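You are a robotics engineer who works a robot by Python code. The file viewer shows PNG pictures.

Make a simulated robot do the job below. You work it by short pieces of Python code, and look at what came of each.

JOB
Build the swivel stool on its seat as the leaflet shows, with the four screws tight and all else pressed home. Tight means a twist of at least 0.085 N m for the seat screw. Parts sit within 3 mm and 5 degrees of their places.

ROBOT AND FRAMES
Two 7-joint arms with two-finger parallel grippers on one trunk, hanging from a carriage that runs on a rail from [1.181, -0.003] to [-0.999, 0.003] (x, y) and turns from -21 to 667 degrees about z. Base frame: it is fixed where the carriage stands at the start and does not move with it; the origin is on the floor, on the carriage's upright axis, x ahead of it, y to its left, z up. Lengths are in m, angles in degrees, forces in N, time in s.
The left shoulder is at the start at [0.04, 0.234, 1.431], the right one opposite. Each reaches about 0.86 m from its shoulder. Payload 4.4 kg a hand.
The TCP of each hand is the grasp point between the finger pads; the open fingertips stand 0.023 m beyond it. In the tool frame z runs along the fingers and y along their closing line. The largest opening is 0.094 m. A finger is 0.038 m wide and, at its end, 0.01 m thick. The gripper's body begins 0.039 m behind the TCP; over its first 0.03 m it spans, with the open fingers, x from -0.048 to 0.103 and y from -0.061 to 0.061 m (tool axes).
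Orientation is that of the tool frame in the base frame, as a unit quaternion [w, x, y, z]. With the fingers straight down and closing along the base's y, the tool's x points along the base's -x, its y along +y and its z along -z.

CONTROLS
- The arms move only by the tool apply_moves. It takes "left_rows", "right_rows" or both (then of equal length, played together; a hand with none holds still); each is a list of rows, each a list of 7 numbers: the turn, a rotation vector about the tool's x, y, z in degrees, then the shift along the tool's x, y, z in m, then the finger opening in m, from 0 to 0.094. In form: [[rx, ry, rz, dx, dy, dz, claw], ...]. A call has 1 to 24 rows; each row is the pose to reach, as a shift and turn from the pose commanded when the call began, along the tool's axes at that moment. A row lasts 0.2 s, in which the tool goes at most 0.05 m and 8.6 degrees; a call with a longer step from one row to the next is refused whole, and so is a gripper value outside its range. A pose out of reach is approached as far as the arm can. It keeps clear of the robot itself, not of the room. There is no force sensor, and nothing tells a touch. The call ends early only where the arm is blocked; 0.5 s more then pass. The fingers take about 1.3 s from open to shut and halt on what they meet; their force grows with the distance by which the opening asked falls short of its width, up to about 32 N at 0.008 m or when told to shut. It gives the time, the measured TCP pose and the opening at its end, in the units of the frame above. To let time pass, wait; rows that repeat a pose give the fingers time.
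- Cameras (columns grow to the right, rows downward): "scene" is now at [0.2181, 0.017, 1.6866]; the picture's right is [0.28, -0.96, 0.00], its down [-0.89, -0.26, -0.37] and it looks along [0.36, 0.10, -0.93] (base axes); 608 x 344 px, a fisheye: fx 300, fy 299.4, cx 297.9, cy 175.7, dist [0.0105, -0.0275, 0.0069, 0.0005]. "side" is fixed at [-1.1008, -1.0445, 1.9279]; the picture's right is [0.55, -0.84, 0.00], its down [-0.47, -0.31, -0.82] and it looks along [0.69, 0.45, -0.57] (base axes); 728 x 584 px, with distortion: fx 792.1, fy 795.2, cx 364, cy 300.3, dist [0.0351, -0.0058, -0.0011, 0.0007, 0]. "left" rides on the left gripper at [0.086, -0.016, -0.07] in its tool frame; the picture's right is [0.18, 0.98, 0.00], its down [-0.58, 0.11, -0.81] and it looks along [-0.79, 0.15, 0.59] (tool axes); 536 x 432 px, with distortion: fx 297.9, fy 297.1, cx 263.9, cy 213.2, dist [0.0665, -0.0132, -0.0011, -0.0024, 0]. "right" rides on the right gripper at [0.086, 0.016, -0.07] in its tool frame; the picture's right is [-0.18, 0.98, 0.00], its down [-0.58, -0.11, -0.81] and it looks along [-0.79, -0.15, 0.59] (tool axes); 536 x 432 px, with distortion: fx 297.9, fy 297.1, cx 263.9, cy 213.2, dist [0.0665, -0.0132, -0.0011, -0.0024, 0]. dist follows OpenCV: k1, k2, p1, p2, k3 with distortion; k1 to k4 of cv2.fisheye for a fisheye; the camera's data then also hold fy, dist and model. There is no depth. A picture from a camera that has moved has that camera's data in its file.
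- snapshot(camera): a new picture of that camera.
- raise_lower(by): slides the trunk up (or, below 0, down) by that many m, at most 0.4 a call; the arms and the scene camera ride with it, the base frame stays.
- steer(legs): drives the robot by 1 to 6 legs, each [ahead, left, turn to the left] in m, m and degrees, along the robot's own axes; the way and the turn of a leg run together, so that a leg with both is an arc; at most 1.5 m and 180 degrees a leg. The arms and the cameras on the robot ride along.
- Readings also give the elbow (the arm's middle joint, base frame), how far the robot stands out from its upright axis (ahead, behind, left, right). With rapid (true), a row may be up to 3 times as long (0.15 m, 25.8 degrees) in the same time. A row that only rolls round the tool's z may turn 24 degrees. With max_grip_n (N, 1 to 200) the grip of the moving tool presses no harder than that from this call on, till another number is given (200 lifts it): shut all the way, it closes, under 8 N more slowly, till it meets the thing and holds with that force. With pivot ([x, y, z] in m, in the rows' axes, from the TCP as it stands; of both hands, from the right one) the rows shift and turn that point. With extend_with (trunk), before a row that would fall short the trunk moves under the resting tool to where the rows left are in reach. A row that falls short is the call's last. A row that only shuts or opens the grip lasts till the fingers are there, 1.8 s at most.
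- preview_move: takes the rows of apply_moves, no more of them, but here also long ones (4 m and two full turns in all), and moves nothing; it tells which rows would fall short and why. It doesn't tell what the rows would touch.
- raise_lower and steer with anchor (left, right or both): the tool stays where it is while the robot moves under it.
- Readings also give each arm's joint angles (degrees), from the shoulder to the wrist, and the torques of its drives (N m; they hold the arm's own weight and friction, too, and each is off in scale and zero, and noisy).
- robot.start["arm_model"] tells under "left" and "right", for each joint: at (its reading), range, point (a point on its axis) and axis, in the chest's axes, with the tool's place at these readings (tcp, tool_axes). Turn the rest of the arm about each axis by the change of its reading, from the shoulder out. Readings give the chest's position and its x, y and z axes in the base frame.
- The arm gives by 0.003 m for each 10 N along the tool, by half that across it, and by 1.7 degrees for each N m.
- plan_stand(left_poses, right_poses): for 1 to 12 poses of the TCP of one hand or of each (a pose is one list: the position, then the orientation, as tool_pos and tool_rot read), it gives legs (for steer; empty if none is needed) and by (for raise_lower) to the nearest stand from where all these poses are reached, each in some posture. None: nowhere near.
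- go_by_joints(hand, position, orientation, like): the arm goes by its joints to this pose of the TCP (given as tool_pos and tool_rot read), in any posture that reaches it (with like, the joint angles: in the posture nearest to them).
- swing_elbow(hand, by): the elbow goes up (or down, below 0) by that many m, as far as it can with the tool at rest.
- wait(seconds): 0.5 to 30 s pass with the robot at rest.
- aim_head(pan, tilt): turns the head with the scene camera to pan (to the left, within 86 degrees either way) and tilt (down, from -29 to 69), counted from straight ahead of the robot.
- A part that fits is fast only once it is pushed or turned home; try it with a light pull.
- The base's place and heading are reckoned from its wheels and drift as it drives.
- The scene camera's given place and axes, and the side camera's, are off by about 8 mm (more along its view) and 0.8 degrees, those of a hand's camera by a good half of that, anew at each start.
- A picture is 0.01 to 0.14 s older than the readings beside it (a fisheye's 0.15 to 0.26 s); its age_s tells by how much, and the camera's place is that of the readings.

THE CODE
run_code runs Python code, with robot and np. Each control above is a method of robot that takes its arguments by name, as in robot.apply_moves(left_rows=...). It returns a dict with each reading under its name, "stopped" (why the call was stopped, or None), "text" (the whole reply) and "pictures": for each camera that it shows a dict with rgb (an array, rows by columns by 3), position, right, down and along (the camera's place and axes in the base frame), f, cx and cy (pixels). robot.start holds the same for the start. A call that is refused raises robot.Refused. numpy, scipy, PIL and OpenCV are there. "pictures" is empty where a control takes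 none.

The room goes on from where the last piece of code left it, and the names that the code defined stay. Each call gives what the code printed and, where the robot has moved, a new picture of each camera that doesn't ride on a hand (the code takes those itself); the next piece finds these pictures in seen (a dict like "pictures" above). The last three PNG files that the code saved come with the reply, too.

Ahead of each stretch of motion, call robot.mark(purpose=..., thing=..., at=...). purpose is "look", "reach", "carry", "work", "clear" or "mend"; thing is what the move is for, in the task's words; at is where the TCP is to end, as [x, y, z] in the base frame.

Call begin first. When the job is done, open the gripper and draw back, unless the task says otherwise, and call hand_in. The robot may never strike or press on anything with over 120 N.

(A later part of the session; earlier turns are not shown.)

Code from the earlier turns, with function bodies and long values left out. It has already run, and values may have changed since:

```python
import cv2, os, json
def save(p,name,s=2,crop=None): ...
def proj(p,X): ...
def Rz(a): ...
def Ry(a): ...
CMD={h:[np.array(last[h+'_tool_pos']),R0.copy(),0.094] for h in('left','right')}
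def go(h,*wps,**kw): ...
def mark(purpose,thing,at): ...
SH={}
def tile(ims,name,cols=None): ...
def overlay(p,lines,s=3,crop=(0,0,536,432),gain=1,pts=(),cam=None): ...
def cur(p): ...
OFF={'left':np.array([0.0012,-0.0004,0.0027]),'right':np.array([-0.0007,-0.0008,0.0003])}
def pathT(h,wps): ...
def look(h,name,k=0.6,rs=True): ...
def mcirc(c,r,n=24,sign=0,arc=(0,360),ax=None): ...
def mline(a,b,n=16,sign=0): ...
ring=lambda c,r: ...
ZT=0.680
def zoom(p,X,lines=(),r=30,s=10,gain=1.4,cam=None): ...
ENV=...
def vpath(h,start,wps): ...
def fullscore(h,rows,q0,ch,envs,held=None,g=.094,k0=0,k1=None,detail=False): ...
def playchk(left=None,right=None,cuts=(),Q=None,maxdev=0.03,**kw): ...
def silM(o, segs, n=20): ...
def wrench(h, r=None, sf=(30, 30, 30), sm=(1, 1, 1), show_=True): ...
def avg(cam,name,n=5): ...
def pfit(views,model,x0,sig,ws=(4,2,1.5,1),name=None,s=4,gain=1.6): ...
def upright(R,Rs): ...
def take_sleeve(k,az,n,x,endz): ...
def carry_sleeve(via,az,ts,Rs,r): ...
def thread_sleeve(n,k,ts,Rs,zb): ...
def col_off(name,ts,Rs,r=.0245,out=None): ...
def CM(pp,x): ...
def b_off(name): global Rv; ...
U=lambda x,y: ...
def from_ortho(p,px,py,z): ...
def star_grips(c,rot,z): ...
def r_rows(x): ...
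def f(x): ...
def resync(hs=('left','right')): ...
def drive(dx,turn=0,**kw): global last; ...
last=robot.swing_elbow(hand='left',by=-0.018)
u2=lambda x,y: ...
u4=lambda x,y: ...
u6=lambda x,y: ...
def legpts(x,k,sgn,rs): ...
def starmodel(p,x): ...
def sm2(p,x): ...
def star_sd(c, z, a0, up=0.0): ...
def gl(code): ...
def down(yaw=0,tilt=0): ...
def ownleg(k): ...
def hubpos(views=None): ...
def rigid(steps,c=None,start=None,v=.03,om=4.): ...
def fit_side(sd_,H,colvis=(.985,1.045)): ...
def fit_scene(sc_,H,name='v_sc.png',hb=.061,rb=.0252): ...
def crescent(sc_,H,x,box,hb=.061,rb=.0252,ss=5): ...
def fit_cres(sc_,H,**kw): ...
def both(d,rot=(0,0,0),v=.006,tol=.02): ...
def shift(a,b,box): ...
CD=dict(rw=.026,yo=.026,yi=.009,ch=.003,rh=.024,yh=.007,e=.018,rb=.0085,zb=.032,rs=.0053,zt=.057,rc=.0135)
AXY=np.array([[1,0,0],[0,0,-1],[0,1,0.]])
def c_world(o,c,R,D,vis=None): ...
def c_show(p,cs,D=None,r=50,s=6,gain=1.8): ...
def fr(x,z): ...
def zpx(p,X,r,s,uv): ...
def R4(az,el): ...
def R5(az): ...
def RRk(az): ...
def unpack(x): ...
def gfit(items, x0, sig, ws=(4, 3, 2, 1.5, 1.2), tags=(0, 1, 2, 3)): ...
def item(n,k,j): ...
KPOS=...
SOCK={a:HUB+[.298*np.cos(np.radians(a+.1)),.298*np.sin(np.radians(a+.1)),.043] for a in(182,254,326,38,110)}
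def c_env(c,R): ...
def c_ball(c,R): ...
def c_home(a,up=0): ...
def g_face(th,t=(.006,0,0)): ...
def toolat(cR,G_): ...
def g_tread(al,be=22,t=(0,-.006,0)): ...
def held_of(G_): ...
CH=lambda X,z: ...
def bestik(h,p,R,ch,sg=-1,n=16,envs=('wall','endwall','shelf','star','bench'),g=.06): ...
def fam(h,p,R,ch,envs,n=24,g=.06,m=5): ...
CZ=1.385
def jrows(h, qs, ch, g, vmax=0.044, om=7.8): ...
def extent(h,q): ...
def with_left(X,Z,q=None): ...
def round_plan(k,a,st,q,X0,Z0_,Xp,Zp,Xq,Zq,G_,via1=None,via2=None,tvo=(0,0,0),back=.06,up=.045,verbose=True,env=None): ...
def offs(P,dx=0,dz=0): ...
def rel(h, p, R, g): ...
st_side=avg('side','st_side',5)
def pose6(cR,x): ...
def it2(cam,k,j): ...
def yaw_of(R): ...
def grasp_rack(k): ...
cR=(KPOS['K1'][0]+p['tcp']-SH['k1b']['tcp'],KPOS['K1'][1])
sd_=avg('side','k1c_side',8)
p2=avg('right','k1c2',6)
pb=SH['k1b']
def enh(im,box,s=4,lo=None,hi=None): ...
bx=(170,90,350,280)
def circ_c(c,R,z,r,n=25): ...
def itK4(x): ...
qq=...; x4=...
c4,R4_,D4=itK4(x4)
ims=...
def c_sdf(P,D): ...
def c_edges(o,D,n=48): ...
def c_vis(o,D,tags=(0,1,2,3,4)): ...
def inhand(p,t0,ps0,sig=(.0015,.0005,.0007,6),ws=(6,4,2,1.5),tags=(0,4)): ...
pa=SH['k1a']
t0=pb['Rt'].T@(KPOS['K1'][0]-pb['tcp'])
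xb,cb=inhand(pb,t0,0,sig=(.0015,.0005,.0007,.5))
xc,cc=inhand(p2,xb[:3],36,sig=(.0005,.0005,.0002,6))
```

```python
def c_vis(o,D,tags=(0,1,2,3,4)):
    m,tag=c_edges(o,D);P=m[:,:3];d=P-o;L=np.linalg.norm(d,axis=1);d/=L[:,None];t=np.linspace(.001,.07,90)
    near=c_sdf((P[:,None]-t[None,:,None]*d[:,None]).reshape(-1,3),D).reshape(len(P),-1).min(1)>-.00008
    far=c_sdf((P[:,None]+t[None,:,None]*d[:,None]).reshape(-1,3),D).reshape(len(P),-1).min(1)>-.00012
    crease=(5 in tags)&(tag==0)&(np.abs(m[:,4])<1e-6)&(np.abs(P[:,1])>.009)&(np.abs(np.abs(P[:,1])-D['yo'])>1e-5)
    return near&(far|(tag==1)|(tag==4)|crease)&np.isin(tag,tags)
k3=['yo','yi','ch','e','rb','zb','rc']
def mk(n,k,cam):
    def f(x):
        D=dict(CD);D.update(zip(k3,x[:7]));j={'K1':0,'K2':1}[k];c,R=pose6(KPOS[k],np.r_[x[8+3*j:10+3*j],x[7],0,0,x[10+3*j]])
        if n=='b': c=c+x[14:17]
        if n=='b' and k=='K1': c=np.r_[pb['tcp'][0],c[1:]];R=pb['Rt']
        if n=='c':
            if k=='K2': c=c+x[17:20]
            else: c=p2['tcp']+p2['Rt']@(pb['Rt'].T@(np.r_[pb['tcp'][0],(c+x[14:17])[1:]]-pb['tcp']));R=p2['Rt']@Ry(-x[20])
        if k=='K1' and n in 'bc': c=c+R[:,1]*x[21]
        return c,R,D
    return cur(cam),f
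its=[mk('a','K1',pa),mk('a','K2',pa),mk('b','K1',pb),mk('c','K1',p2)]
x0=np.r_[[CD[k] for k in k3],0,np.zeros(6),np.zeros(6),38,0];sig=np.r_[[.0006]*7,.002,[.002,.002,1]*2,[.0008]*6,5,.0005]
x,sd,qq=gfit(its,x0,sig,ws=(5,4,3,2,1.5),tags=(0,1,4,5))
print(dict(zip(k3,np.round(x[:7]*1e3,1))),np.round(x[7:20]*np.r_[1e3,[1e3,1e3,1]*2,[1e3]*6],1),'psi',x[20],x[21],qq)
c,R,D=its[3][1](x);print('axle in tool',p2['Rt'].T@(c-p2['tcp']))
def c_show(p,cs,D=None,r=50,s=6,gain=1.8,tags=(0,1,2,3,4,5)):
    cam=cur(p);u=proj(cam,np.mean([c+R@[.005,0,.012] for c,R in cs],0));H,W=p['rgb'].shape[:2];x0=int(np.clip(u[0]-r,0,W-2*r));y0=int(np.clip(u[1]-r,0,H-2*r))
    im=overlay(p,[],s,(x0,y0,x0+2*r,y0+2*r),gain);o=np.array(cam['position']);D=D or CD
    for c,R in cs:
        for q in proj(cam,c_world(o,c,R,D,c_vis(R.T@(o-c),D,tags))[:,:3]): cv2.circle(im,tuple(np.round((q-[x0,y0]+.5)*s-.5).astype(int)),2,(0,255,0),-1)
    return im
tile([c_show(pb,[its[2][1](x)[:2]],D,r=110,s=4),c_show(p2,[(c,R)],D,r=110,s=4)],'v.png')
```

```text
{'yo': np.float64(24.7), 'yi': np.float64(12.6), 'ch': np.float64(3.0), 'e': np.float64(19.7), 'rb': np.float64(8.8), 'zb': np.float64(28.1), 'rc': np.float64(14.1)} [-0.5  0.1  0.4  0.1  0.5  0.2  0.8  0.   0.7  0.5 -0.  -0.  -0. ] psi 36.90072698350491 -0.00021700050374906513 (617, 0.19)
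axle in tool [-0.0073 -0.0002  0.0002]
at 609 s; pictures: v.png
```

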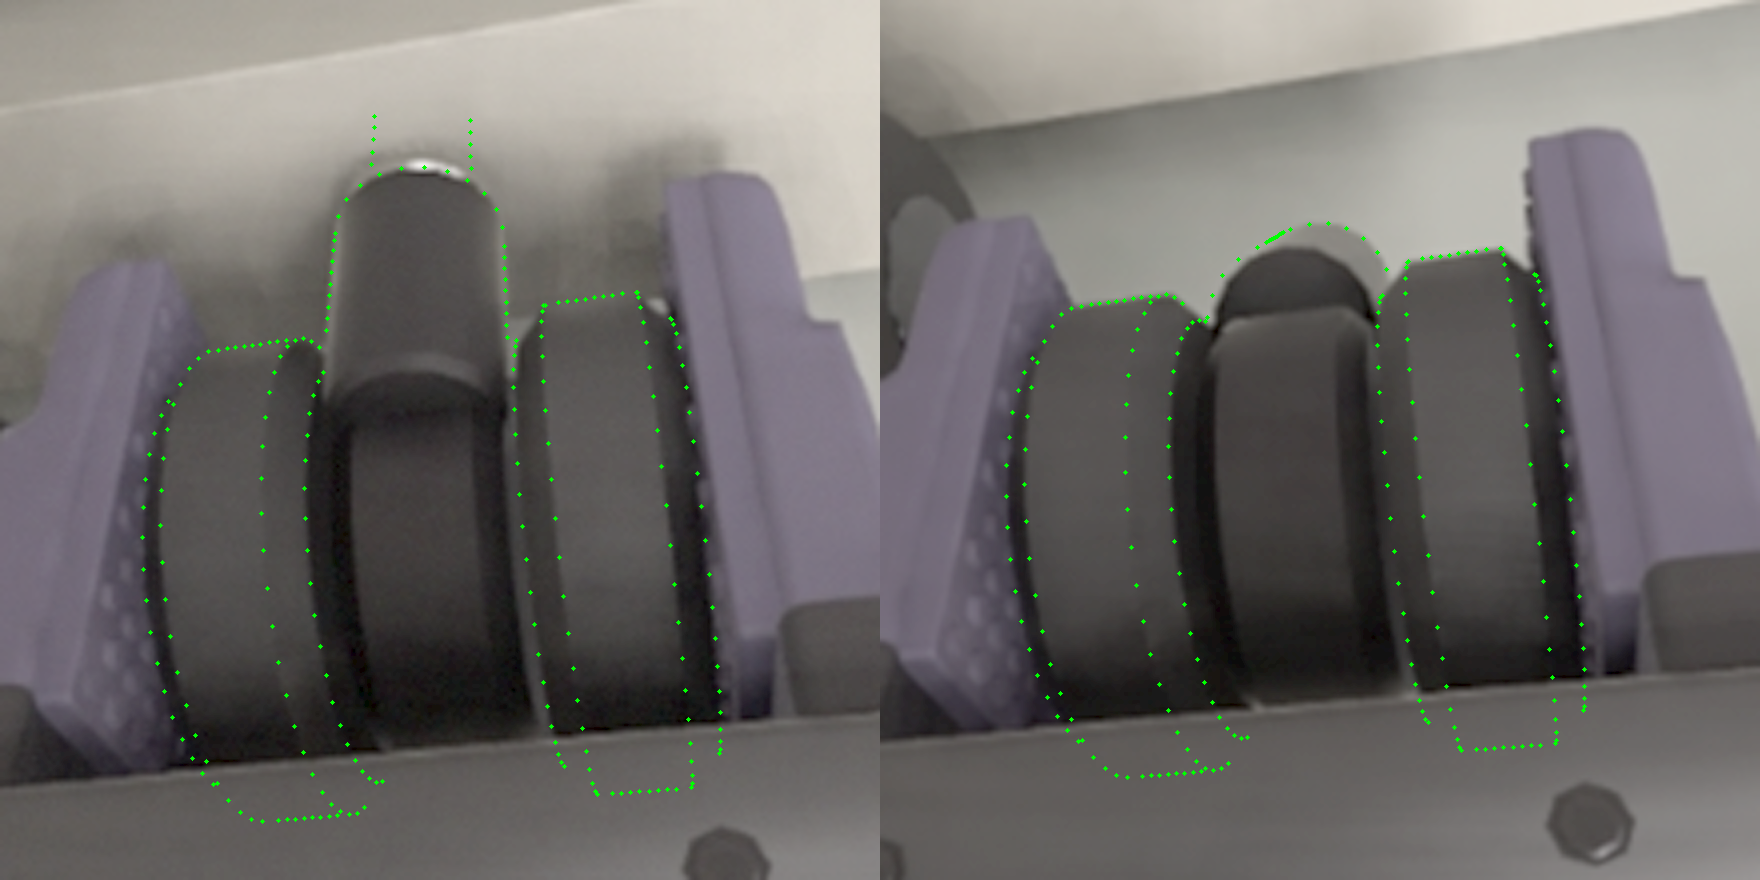

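```python
CD.update(yo=.0247,yi=.0126,ch=.003,e=.020,rb=.0086,zb=.0295,rc=.0141)
AXT=np.array([-.0073,-.0002,.0002])
def cframe(yaw): return down(yaw)      # caster frame: x toward the stem side, z down; wheels trail toward azimuth yaw
def tool_for(S,yaw,tau,dx,dz,dy=0,axt=None):
    # axle at dx (toward the stem side), dy and dz (up) from the socket mouth
    F=cframe(yaw);R=down(yaw,tau);A=np.array(S)+F[:,0]*dx+F[:,1]*dy+[0,0,dz];return A-R@(AXT if axt is None else axt),R
HELD=np.array([[-.007,0,0,.033],[.012,0,.04,.025]])
def trip(a,yaw,tau,Xq,tvo=(0,0,0),via=None,Zq=None,st=None,q=None,Xp=None,verbose=True,hz=.082):
    h='right';Zp=CZ;Zq=Zq or CZ;Xp=last['chest position'][0] if Xp is None else Xp
    st=st or [CMD[h][0]+OFF[h],CMD[h][1],0];q=np.array(last[h+'_joint angles']) if q is None else q
    hv=tool_for(SOCK[a],yaw,tau,.016,hz);tv=offs([hv[0]+tvo,hv[1],0],Xp-Xq,Zp-Zq)
    wps=(via or [])+[tuple(tv)];r2=vpath(h,st,wps);r3=[(tv[0]+[x-Xp,0,Zq-Zp],tv[1],0) for x in np.linspace(Xp,Xq,20)]
    r4=vpath(h,r3[-1],[hv+(0,),tool_for(SOCK[a],yaw,tau,.016,.056)+(0,),tool_for(SOCK[a],yaw,tau,-.02,.053)+(0,),tool_for(SOCK[a],yaw,tau,-.02,.03)+(0,)])
    E=['bench','wall','endwall','shelf','star','col','crack','leaflet','larm']+[e for e in ENV if e[0] in 'KM']
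    with_left(Xp,Zp);s_b=fullscore(h,r2,q,CH(Xp,Zp),E,held=HELD,g=.05,k0=2,detail=True);qt=s_b[4][-1];dv={}
    for x,r in zip(np.linspace(Xp,Xq,20),r3):
        for e,v in fullscore(h,[r],qt,CH(x,Zq),[e for e in E if e!='larm'],held=HELD,g=.05,detail=True)[5].items(): dv[e]=min(dv.get(e,9),v)
    with_left(Xq,Zq);s_c=fullscore(h,r4,qt,CH(Xq,Zq),[e for e in E if e!='star'],g=.05,detail=True)
    if verbose:
        for n,s,r in(('lift',s_b,r2),('place',s_c,r4)): print(' ',a,Xq,n,len(r),'mar %.0f step %.0f'%(s[2],s[3]),np.round(s[4][-1]),{e:round(v*1e3) for e,v in s[5].items() if v<.07})
        print('     drive',{e:round(v*1e3) for e,v in dv.items() if v<.07})
    return wps,s_b[4]
ENV.pop('K1',None)
for Xq,tvo in((-.2,(0,0,0)),(-.235,(0,0,0)),(-.26,(0,0,0)),(-.2,(0,-.06,0))): trip(110,110,25,Xq,tvo)
```

```text
110 -0.2 lift 18 mar 22 step 8 [ 69.  -1. -68.  68.  80. -84. -47.] {'K2': 24, 'K3': 62, 'K4': 48}
  110 -0.2 place 4 mar 17 step 3 [ 65.  -6. -71.  62.  77. -79. -49.] {'larm': 62}
     drive {'star': 11}
  110 -0.235 lift 19 mar 19 step 9 [ 71.  -4. -68.  57.  82. -83. -55.] {'endwall': 38, 'crack': 66, 'K2': 18, 'K3': 56, 'K4': 50}
  110 -0.235 place 4 mar 14 step 3 [ 68.  -9. -70.  50.  79. -78. -57.] {}
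     drive {'endwall': 38, 'star': 11}
  110 -0.26 lift 19 mar 15 step 11 [ 73.  -8. -68.  46.  83. -83. -61.] {'endwall': 13, 'crack': 67, 'K2': 18, 'K3': 56, 'K4': 53}
  110 -0.26 place 4 mar 9 step 4 [ 70. -14. -70.  38.  81. -78. -64.] {}
     drive {'endwall': 13, 'star': 11}
  110 -0.2 lift 17 mar 27 step 7 [ 68.   8. -69.  77.  83. -84. -47.] {'K2': 23, 'K3': 60, 'K4': 52}
  110 -0.2 place 5 mar 18 step 5 [ 66.  -5. -73.  62.  79. -78. -49.] {'larm': 62}
     drive {'star': 12}
at 609 s; pictures: none, as the robot has not moved
```

```python
def drive_to(X):
    return drive(X-last['robot x, y, heading'][0],-last['robot x, y, heading'][2] if abs(last['robot x, y, heading'][2])>.4 else 0)
def unhead(wps):
    # waypoints planned for heading 0, expressed for the present heading
    x,y,hd=last['robot x, y, heading'];Z=Rz(hd) if abs(hd)>.4 else np.eye(3);o=np.array([x,y,0])
    return wps[:-1]+[(Z@(wps[-1][0]-o)+o,Z@wps[-1][1])+tuple(wps[-1][2:])]
wps,Qp=trip(110,110,25,-.2,via=[(CMD['right'][0]+OFF['right']+[0,.004,.05],CMD['right'][1],0)])
mark('carry','caster',tool_for(SOCK[110],110,25,-.02,.0315)[0])
playchk(None,pathT('right',unhead(wps)),cuts=(),Q={'right':Qp},tol=.016)
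drive_to(-.2)
p=look('right','k1d');sd_=avg('side','k1d_side',4)
tile([overlay(p,[ring(SOCK[110],.0058),ring(SOCK[110],.0145)],1.7,gain=1.8),zoom(sd_,SOCK[110]+[0,0,.04],[],36,10,1.8)],'v.png')
```

```text
110 -0.2 lift 19 mar 22 step 8 [ 69.  -1. -68.  68.  79. -84. -47.] {'shelf': 69, 'K2': 26, 'K3': 69}
  110 -0.2 place 4 mar 17 step 3 [ 65.  -6. -71.  62.  76. -79. -49.] {'larm': 62}
     drive {'star': 11}
right pos [1.1788 0.1553 1.16  ] err [ 2.5  5.2 -4.1] rot [ 0.1 -0.2  0. ] grip 0.0484 q [68.0, -2.1, -67.0, 67.0, 78.3, -84.4, -47.5] elb [1.0323, -0.1872, 1.2551] tq [22.3, -3.11, 7.47, 3.81, 0.15, 0.5, -0.01]
t 612.9 chest [0.6385, -0.0021, 1.3851] stopped None
row 19 right elbow off prediction 6 mm [68.0, -2.1, -67.0, 67.0, 78.3, -84.4, -47.5]
left pos [0.1739 0.1584 1.7845] err [  3.  -13.5   5.3] rot [ 0.2  0.5 -0.1] grip 0.0656 q [72.3, -2.0, -8.2, 118.4, 1.5, -11.5, -27.7] elb [0.2079, 0.2168, 1.3005] tq [18.53, -1.46, 2.49, -0.01, -0.09, -0.05, 0.19]
right pos [0.3458 0.1442 1.1596] err [ 1.6  0.6 -4.5] rot [-0.  -0.2 -0.4] grip 0.0484 q [68.0, -2.1, -67.0, 67.0, 78.3, -84.4, -47.5] elb [0.1913, -0.1921, 1.2553] tq [22.76, -3.76, 7.71, 3.32, 0.31, 0.32, -0.08]
t 617.5 chest [-0.1997, 0.0003, 1.386] stopped None
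robot [-0.2001  0.0007  0.4   ] None
k1d tcp [0.3458 0.1437 1.1598] off [ 1.6  0.1 -4.4] cam-meas [-0.  -1.   0.3] rot [ 0.14 -0.29 -0.4 ]
at 617 s; pictures: scene, side, v.png
```

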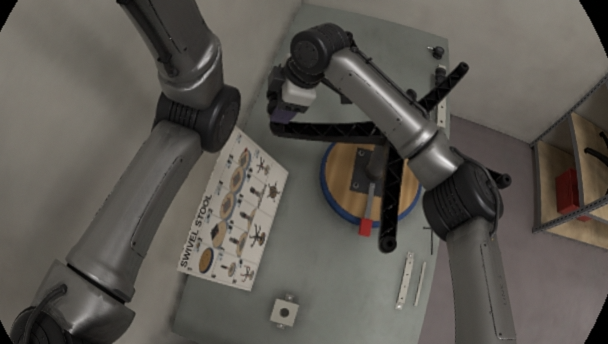

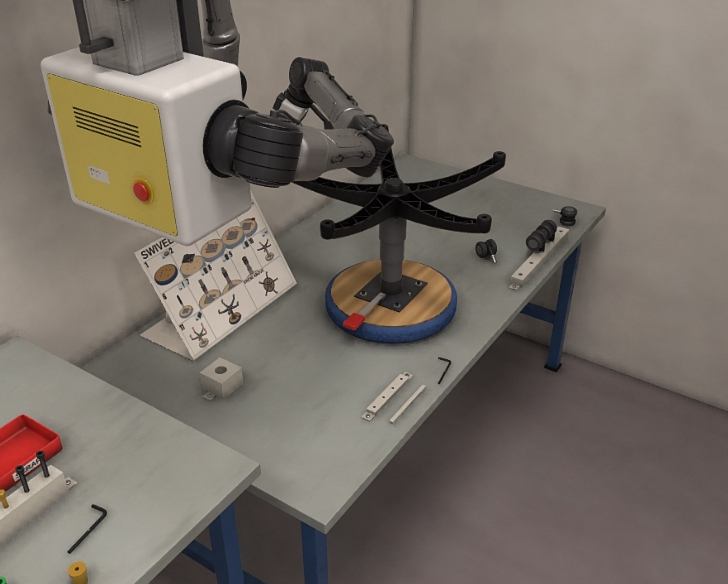

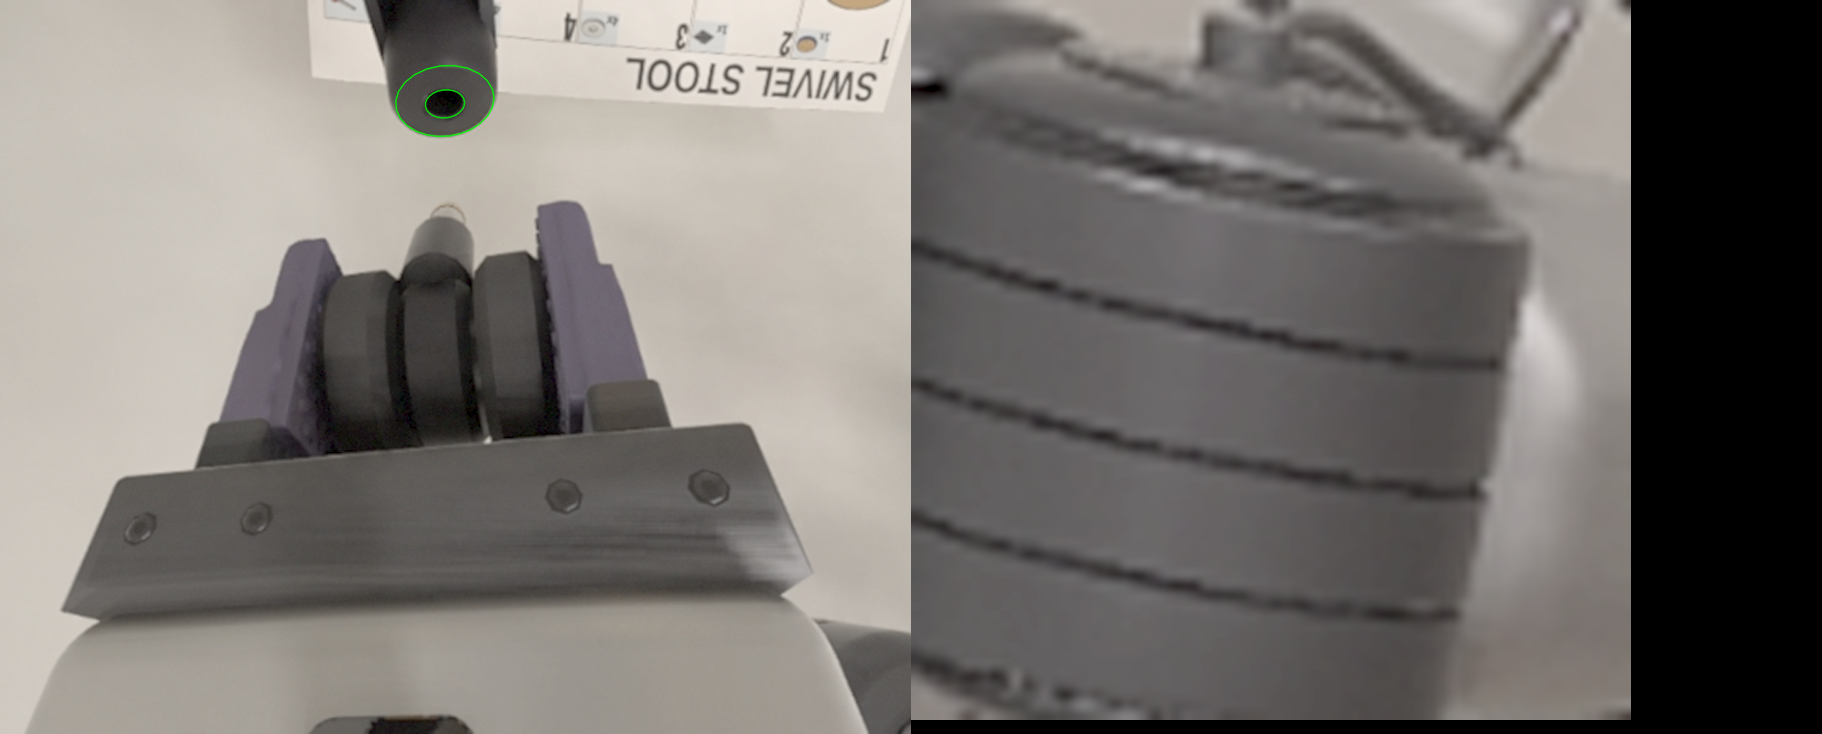

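```python
def inhand(p,t0,ps0,sig=(.0005,.0003,.0005,6),ws=(5,3,2,1.5),tags=(0,4,5),quiet=False):
    f=lambda x:(p['tcp']+p['Rt']@x[:3],p['Rt']@Ry(-x[3]),CD)
    x,sd,qq=gfit([(cur(p),f)],np.r_[t0,ps0],sig,ws,tags);c,R,_=f(x);psi=np.degrees(np.arcsin(-R[2,0]))
    if not quiet: print('axle in tool',np.round(x[:3]*1e3,2),'rel %.1f psi %.1f'%(x[3],psi),np.round(sd*[1e3,1e3,1e3,1],2),qq)
    return x,(c,R),psi
SR=dict(h=.0058,o=.0153)
def sockM(p,x,hole=True):
    o=np.array(p['position'])-x[:3];a=np.degrees(np.arctan2(o[1],o[0]))+180;m=[mcirc(x[:3]-[0,0,.0012],x[4],22,arc=(a-75,a+75))]
    s=silM(o,[(-.018,x[4],-.004,x[4])],8);s[:,:3]+=x[:3];m.append(s)
    if hole: m.append(mcirc(x[:3],x[3],32))
    return np.concatenate(m)
def fitsock(p,S,sz=.001,sr=.0003,name=None,ws=(5,3,2,1.5)):
    x,qq=pfit([cur(p)],sockM,[*S,SR['h'],SR['o']],[.004,.004,sz,sr,sr],ws=ws,name=name,s=5,gain=2.2);print('socket',np.round(x*1e3,2),qq);return x
pd_=avg('right','k1d2',6)
xs_=fitsock(pd_,SOCK[110],sz=.0002,sr=.001,name='v.png')
xi,cR,psi=inhand(pd_,AXT,12)
tile([c_show(pd_,[cR],r=90,s=5),zoom(pd_,cR[0]+cR[1]@[.02,0,.05],[circ_c(*cR,z,r) for z,r in((.050,.0058),(.055,.0048))],25,18,1.0)],'v2.png')
F=cframe(110);print('axle rel socket',np.round(F.T@(cR[0]-xs_[:3])*1e3,1))
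```

```text
socket [ 336.95  159.71 1081.5     6.13   16.59] (59, 0.33)
axle in tool [-7.23 -0.21  0.79] rel 22.1 psi 47.1 [0.12 0.03 0.14 0.22] (117, 0.12)
axle rel socket [ 11.2  -3.  -80.6]
at 617 s; pictures: v.png, v2.png
```

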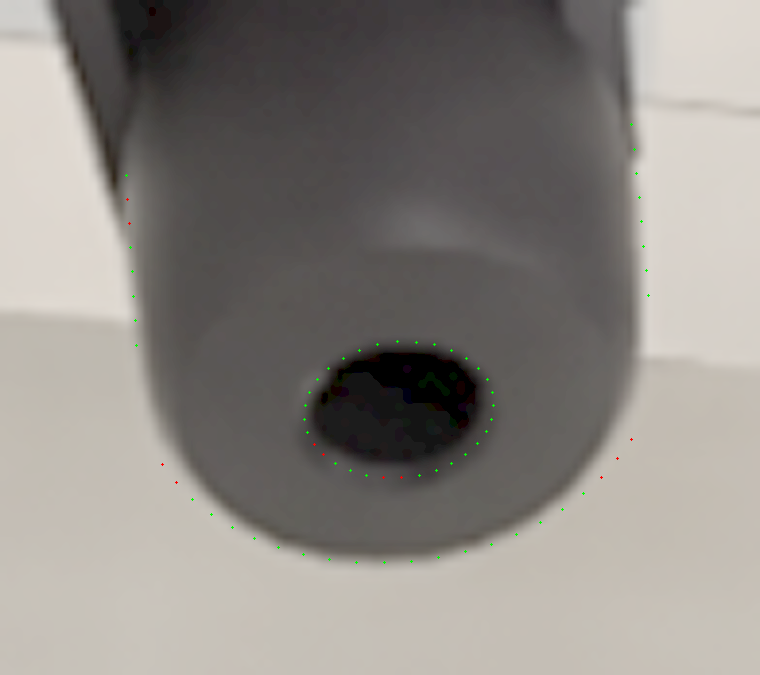

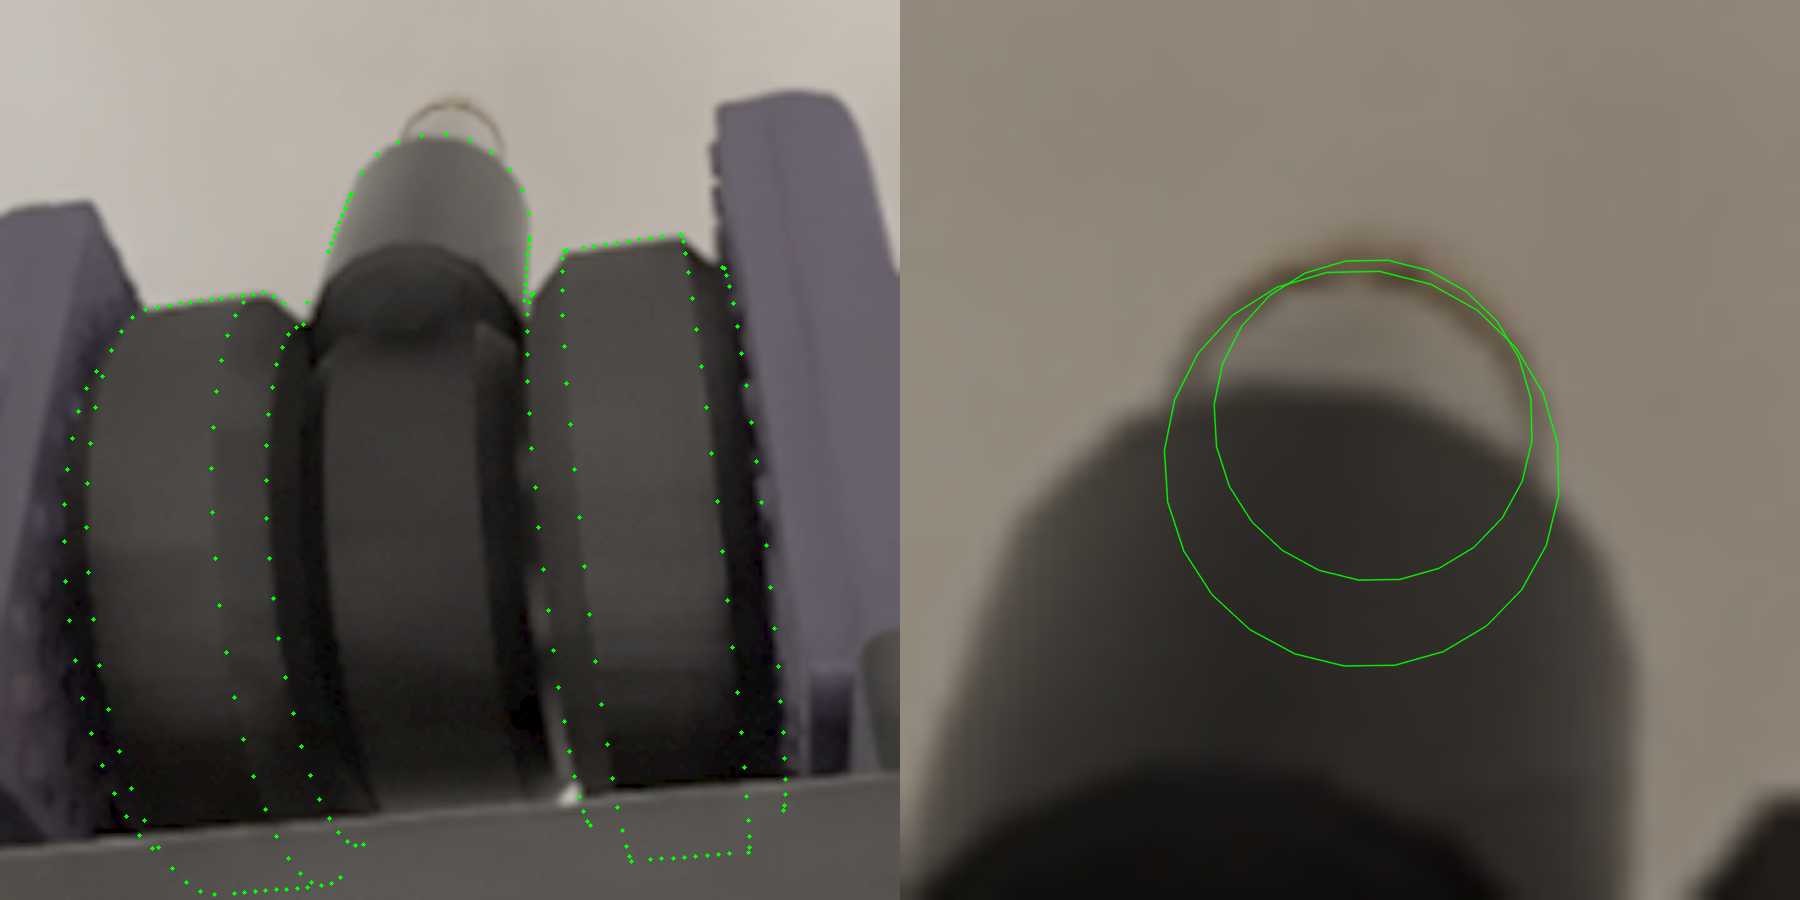

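```python
SR.update(h=.0061,o=.0165)
AXT=np.array([-.0072,-.0002,.0006])
def state(name,S,ps0,sz=.0002,show_=True,n=4,hole=True):
    p=avg('right',name,n);o=p['tcp']-CMD['right'][0]
    x,qq=pfit([cur(p)],lambda q,y:sockM(q,y,hole),[*S,SR['h'],SR['o']],[.003,.003,sz,.0002,.0002],ws=(5,3,2,1.5))
    xi,cR,psi=inhand(p,AXT,ps0-TAU,sig=(.0001,.0001,.0001,8),quiet=True,ws=(7,5,3,2,1.5))
    F=cframe(yaw_of(p['Rt']@Ry(-TAU))+180);d=F.T@(cR[0]-x[:3]);C1=F.T@(cR[0]+cR[1]@[.025,0,.0547]-x[:3])
    w=wrench('right',show_=False)
    print(name,'S',np.round(x[:3]*1e3,1),qq,'axle(x,y,up)',np.round(d*[1e3,1e3,-1e3],1),'psi %.1f'%psi,'corner',np.round(C1*[1e3,1e3,-1e3],1),'F(x,y,up)',np.round(F.T@w[:3]*[1,1,-1],1),'off',np.round((o-OFF['right'])*1e3,1))
    if show_:
        X=x[:3]+[0,0,.012];tile([zoom(p,X,[],55,7,1.7),zoom(p,X,[ring(x[:3],.0058),ring(x[:3]-[0,0,.0012],SR['o'])]+[circ_c(*cR,z,r) for z,r in((.0295,.0086),(.050,.0058),(.055,.0048))],55,7,1.7)],'v.png')
    return dict(p=p,S=x[:3],d=d*[1,1,-1],psi=psi,F=F,cR=cR)
def moves(s,pts,v=.008,**kw):
    # axle waypoints (x, y, up) relative to the socket mouth, from the last state s
    P0=CMD['right'][0].copy();return go('right',*[(P0+s['F']@((np.array(q[:3])*1e-3-s['d'])*[1,1,-1]),None,None,q[3] if len(q)>3 else v) for q in pts],tol=.02,quiet=True,**kw)
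TAU=25
s=state('k1d3',SOCK[110],47,show_=False)
moves(s,[(24.5,0,62)],v=.012)
s=state('k1e',s['S'],s['psi'])
```

```text
k1d3 S [ 337.   159.6 1081.5] (60, 0.4) axle(x,y,up) [11.2 -3.  80.6] psi 47.2 corner [-11.9  -3.4  25.1] F(x,y,up) [ 1.   2.8 -1.1] off [ 0.1 -1.  -0.3]
k1e S [ 337.6  159.6 1081.5] (62, 0.23) axle(x,y,up) [25.2  1.7 62.3] psi 47.1 corner [2.2 1.3 6.8] F(x,y,up) [-0.8 -1.1 -1.8] off [-0.6 -2.3  0. ]
at 619 s; pictures: scene, side, v.png
```

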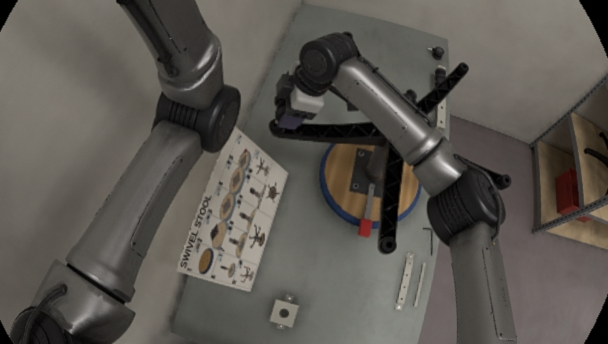

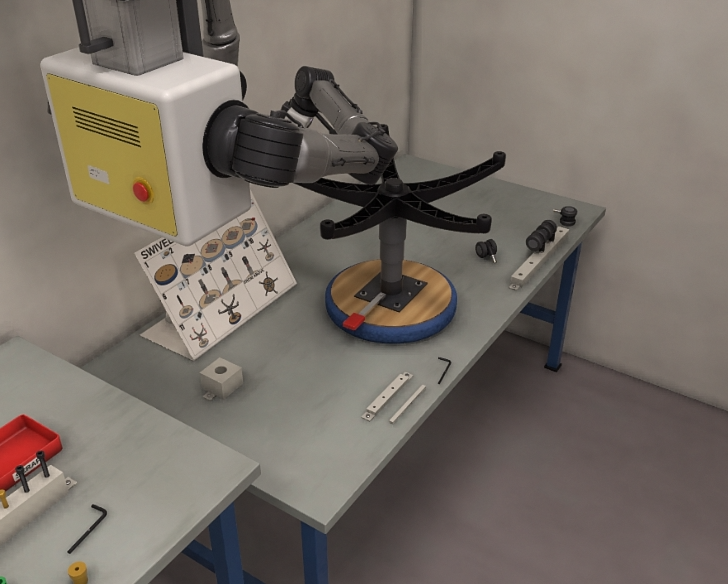

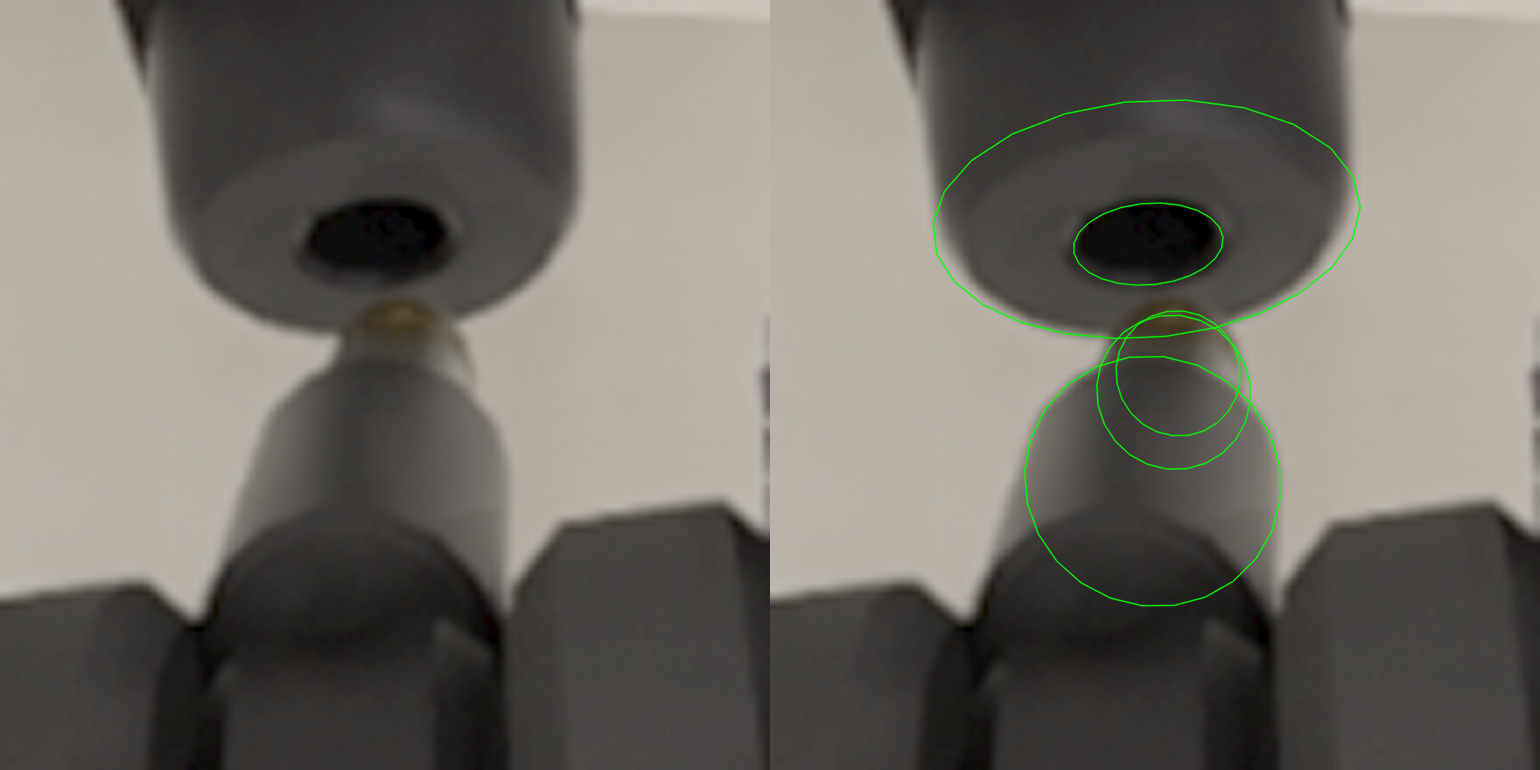

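```python
mark('work','caster',tool_for(s['S'],110,25,-.02,.0315)[0])
moves(s,[(25,.4,57.5),(24.5,.4,52.8)],v=.004)
s=state('k1f',s['S'],s['psi'],hole=False)
```

```text
k1f S [ 336.5  158.5 1081.5] (34, 0.52) axle(x,y,up) [23.9 -0.3 53.1] psi 47.6 corner [ 0.4 -0.7 -2.2] F(x,y,up) [-0.9 -1.1 -1.3] off [-1.3 -2.6  0.3]
at 620 s; pictures: scene, side, v.png
```

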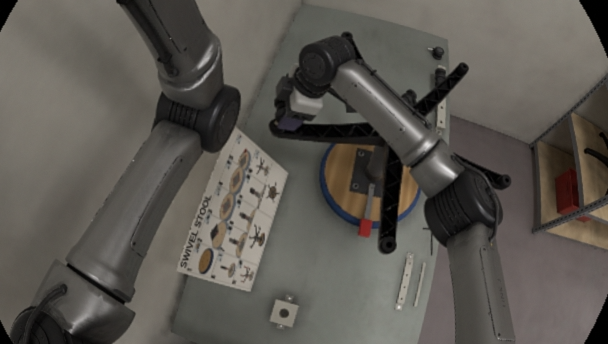

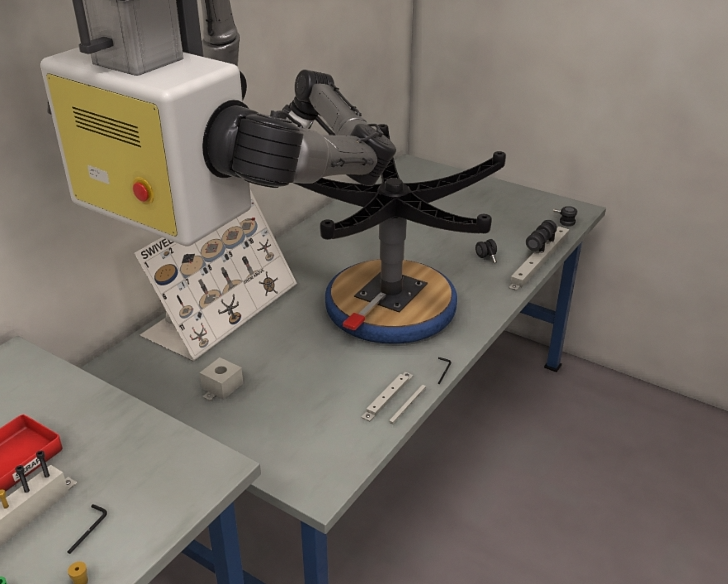

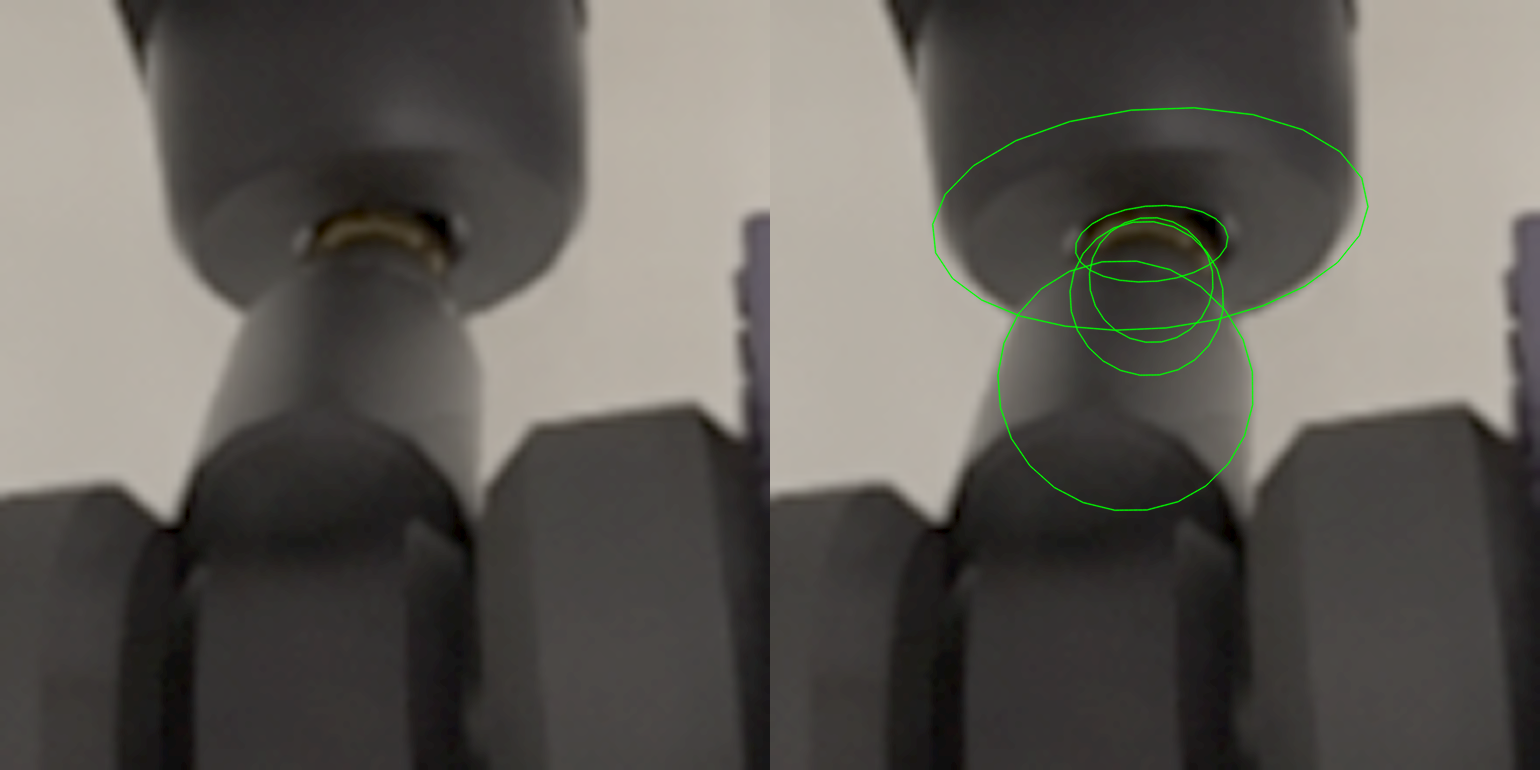

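```python
moves(s,[(20,0,53.2),(13.5,0,55.0),(4,0,55.9)],v=.005)
s=state('k1g',s['S'],25,hole=False)
```

```text
k1g S [ 336.8  158.6 1081.5] (33, 0.36) axle(x,y,up) [ 2.5 -0.3 55.5] psi 28.3 corner [-1.5 -0.5 -4.5] F(x,y,up) [ 0.7  0.4 -0.2] off [-1.2 -0.9 -0.1]
at 622 s; pictures: scene, side, v.png
```

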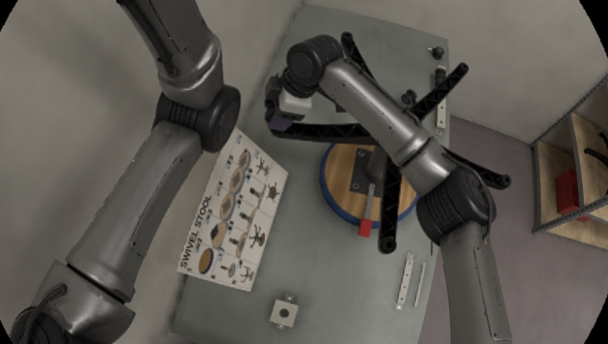

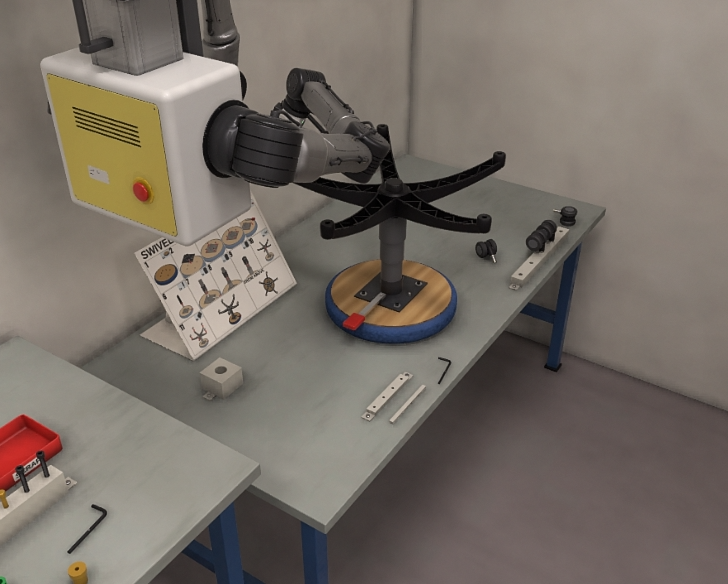

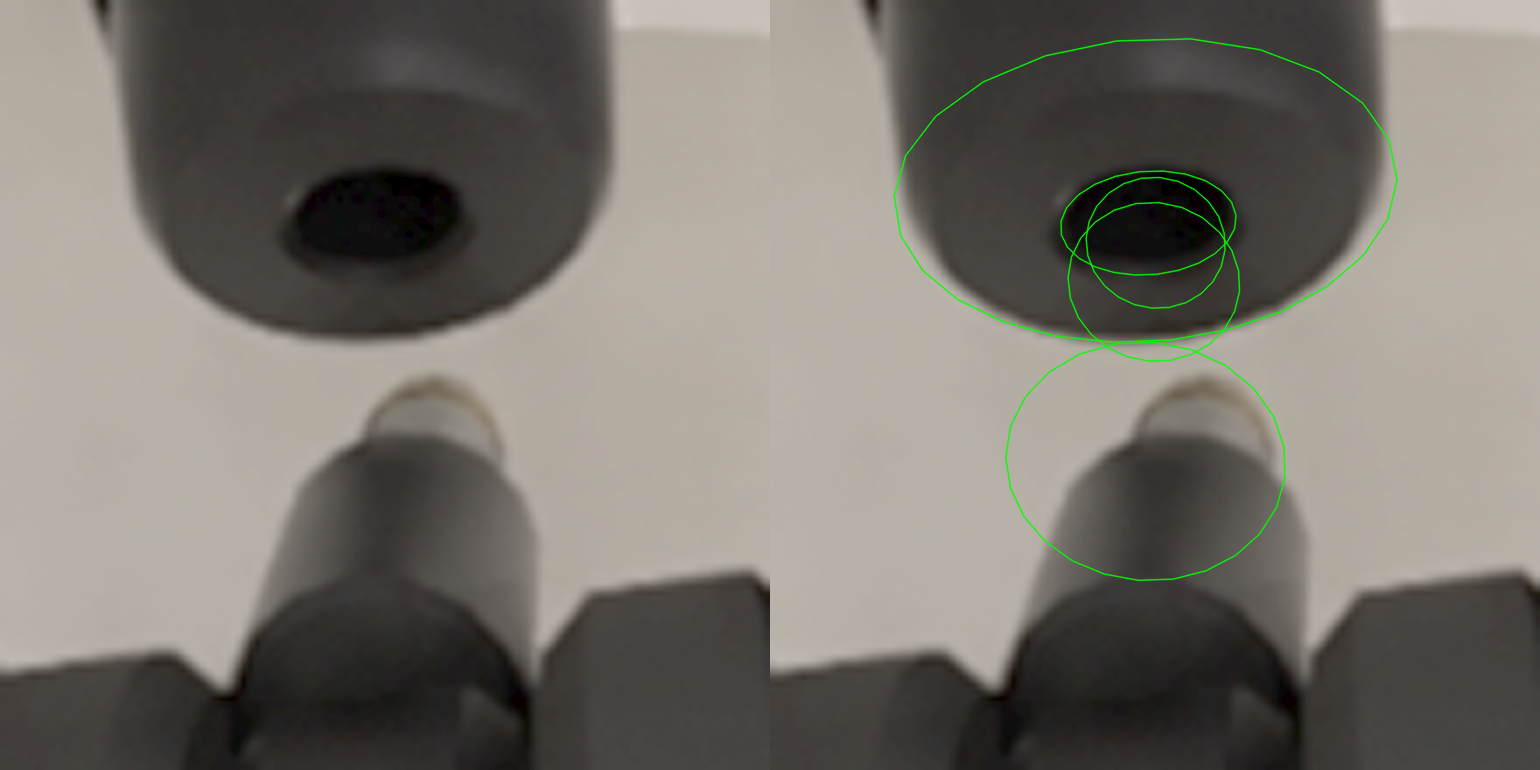

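```python
for n in('k1d3','k1e','k1f','k1g'):
    p=SH[n];xi,cR,psi=inhand(p,AXT,22,sig=(.0001,.0001,.0001,8),quiet=True);print(n,'psi %.1f'%psi,np.round(p['tcp'],4),np.round((p['tcp_cam']-p['tcp_meas'])*1e3,1),np.round((p['tcp']-p['cmd'][0])*1e3,1))
# socket: outline only, one common radius
def sockM2(p,x):
    o=np.array(p['position'])-x[:3];s=silM(o,[(-.016,x[3]+x[6],-.005,x[3])],12);s[:,:3]+=x[:3]
    a=np.degrees(np.arctan2(o[1],o[0]))+180
    return np.concatenate([s,mcirc(x[:3],x[4],30,arc=(a-45,a+45)),mcirc(x[:3]-[0,0,.001],x[5],16,arc=(a-70,a+70))])
Vs=[cur(SH[n]) for n in('k1d3','k1e','k1g')]
x,qq=pfit(Vs,sockM2,[.337,.159,1.0805,.0162,.0148,.0057,0],[.004,.004,.004,.001,.001,.0005,.0005],ws=(4,3,2,1.5),name='v.png',s=4,gain=2.2);print(np.round(x*1e3,2),qq)
for V in Vs:
    y,qq=pfit([V],sockM2,x,[.004,.004,.004,1e-6,1e-6,1e-6,1e-6],ws=(3,2,1.5));print(np.round(y[:3]*1e3,2),qq)
sd_=cur(st_side)
for a in(110,182,254,326,38):
    c=SOCK[a];y,qq=pfit([sd_],lambda p,x:sockM2(p,np.r_[c+x[0]*np.array(p['right'])+[0,0,x[1]],.0162,.0148,.0057,0])[:54],[0,0],[.003,.003],ws=(2,1.5,1));print(a,np.round(y*1e3,1),qq)
```

```text
k1d3 psi 47.2 [0.3458 0.1437 1.1598] [-0.  -1.   0.3] [ 1.6  0.1 -4.4]
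k1e psi 47.1 [0.3469 0.1289 1.1415] [ 0.1 -0.4  0.3] [ 0.9 -1.2 -4. ]
k1f psi 47.6 [0.3472 0.1297 1.1322] [0.8 0.1 0.7] [ 0.2 -1.5 -3.7]
k1g psi 47.7 [0.3401 0.1499 1.1346] [-0.2 -0.2  0. ] [ 0.3  0.2 -4.1]
[ 335.49  166.4  1077.73   16.99   13.72    7.17    0.95] (200, 0.29)
[ 335.54  166.59 1077.61] (70, 0.11)
[ 336.06  167.37 1077.77] (68, 0.12)
[ 335.35  166.12 1077.78] (70, 0.09)
110 [-0.1 -0.5] (52, 0.11)
182 [-0.5  0.2] (53, 0.11)
254 [-0.7 -0.3] (53, 0.1)
326 [-0.8 -0.8] (53, 0.1)
38 [-0.5 -1. ] (54, 0.01)
at 622 s; pictures: v.png
```

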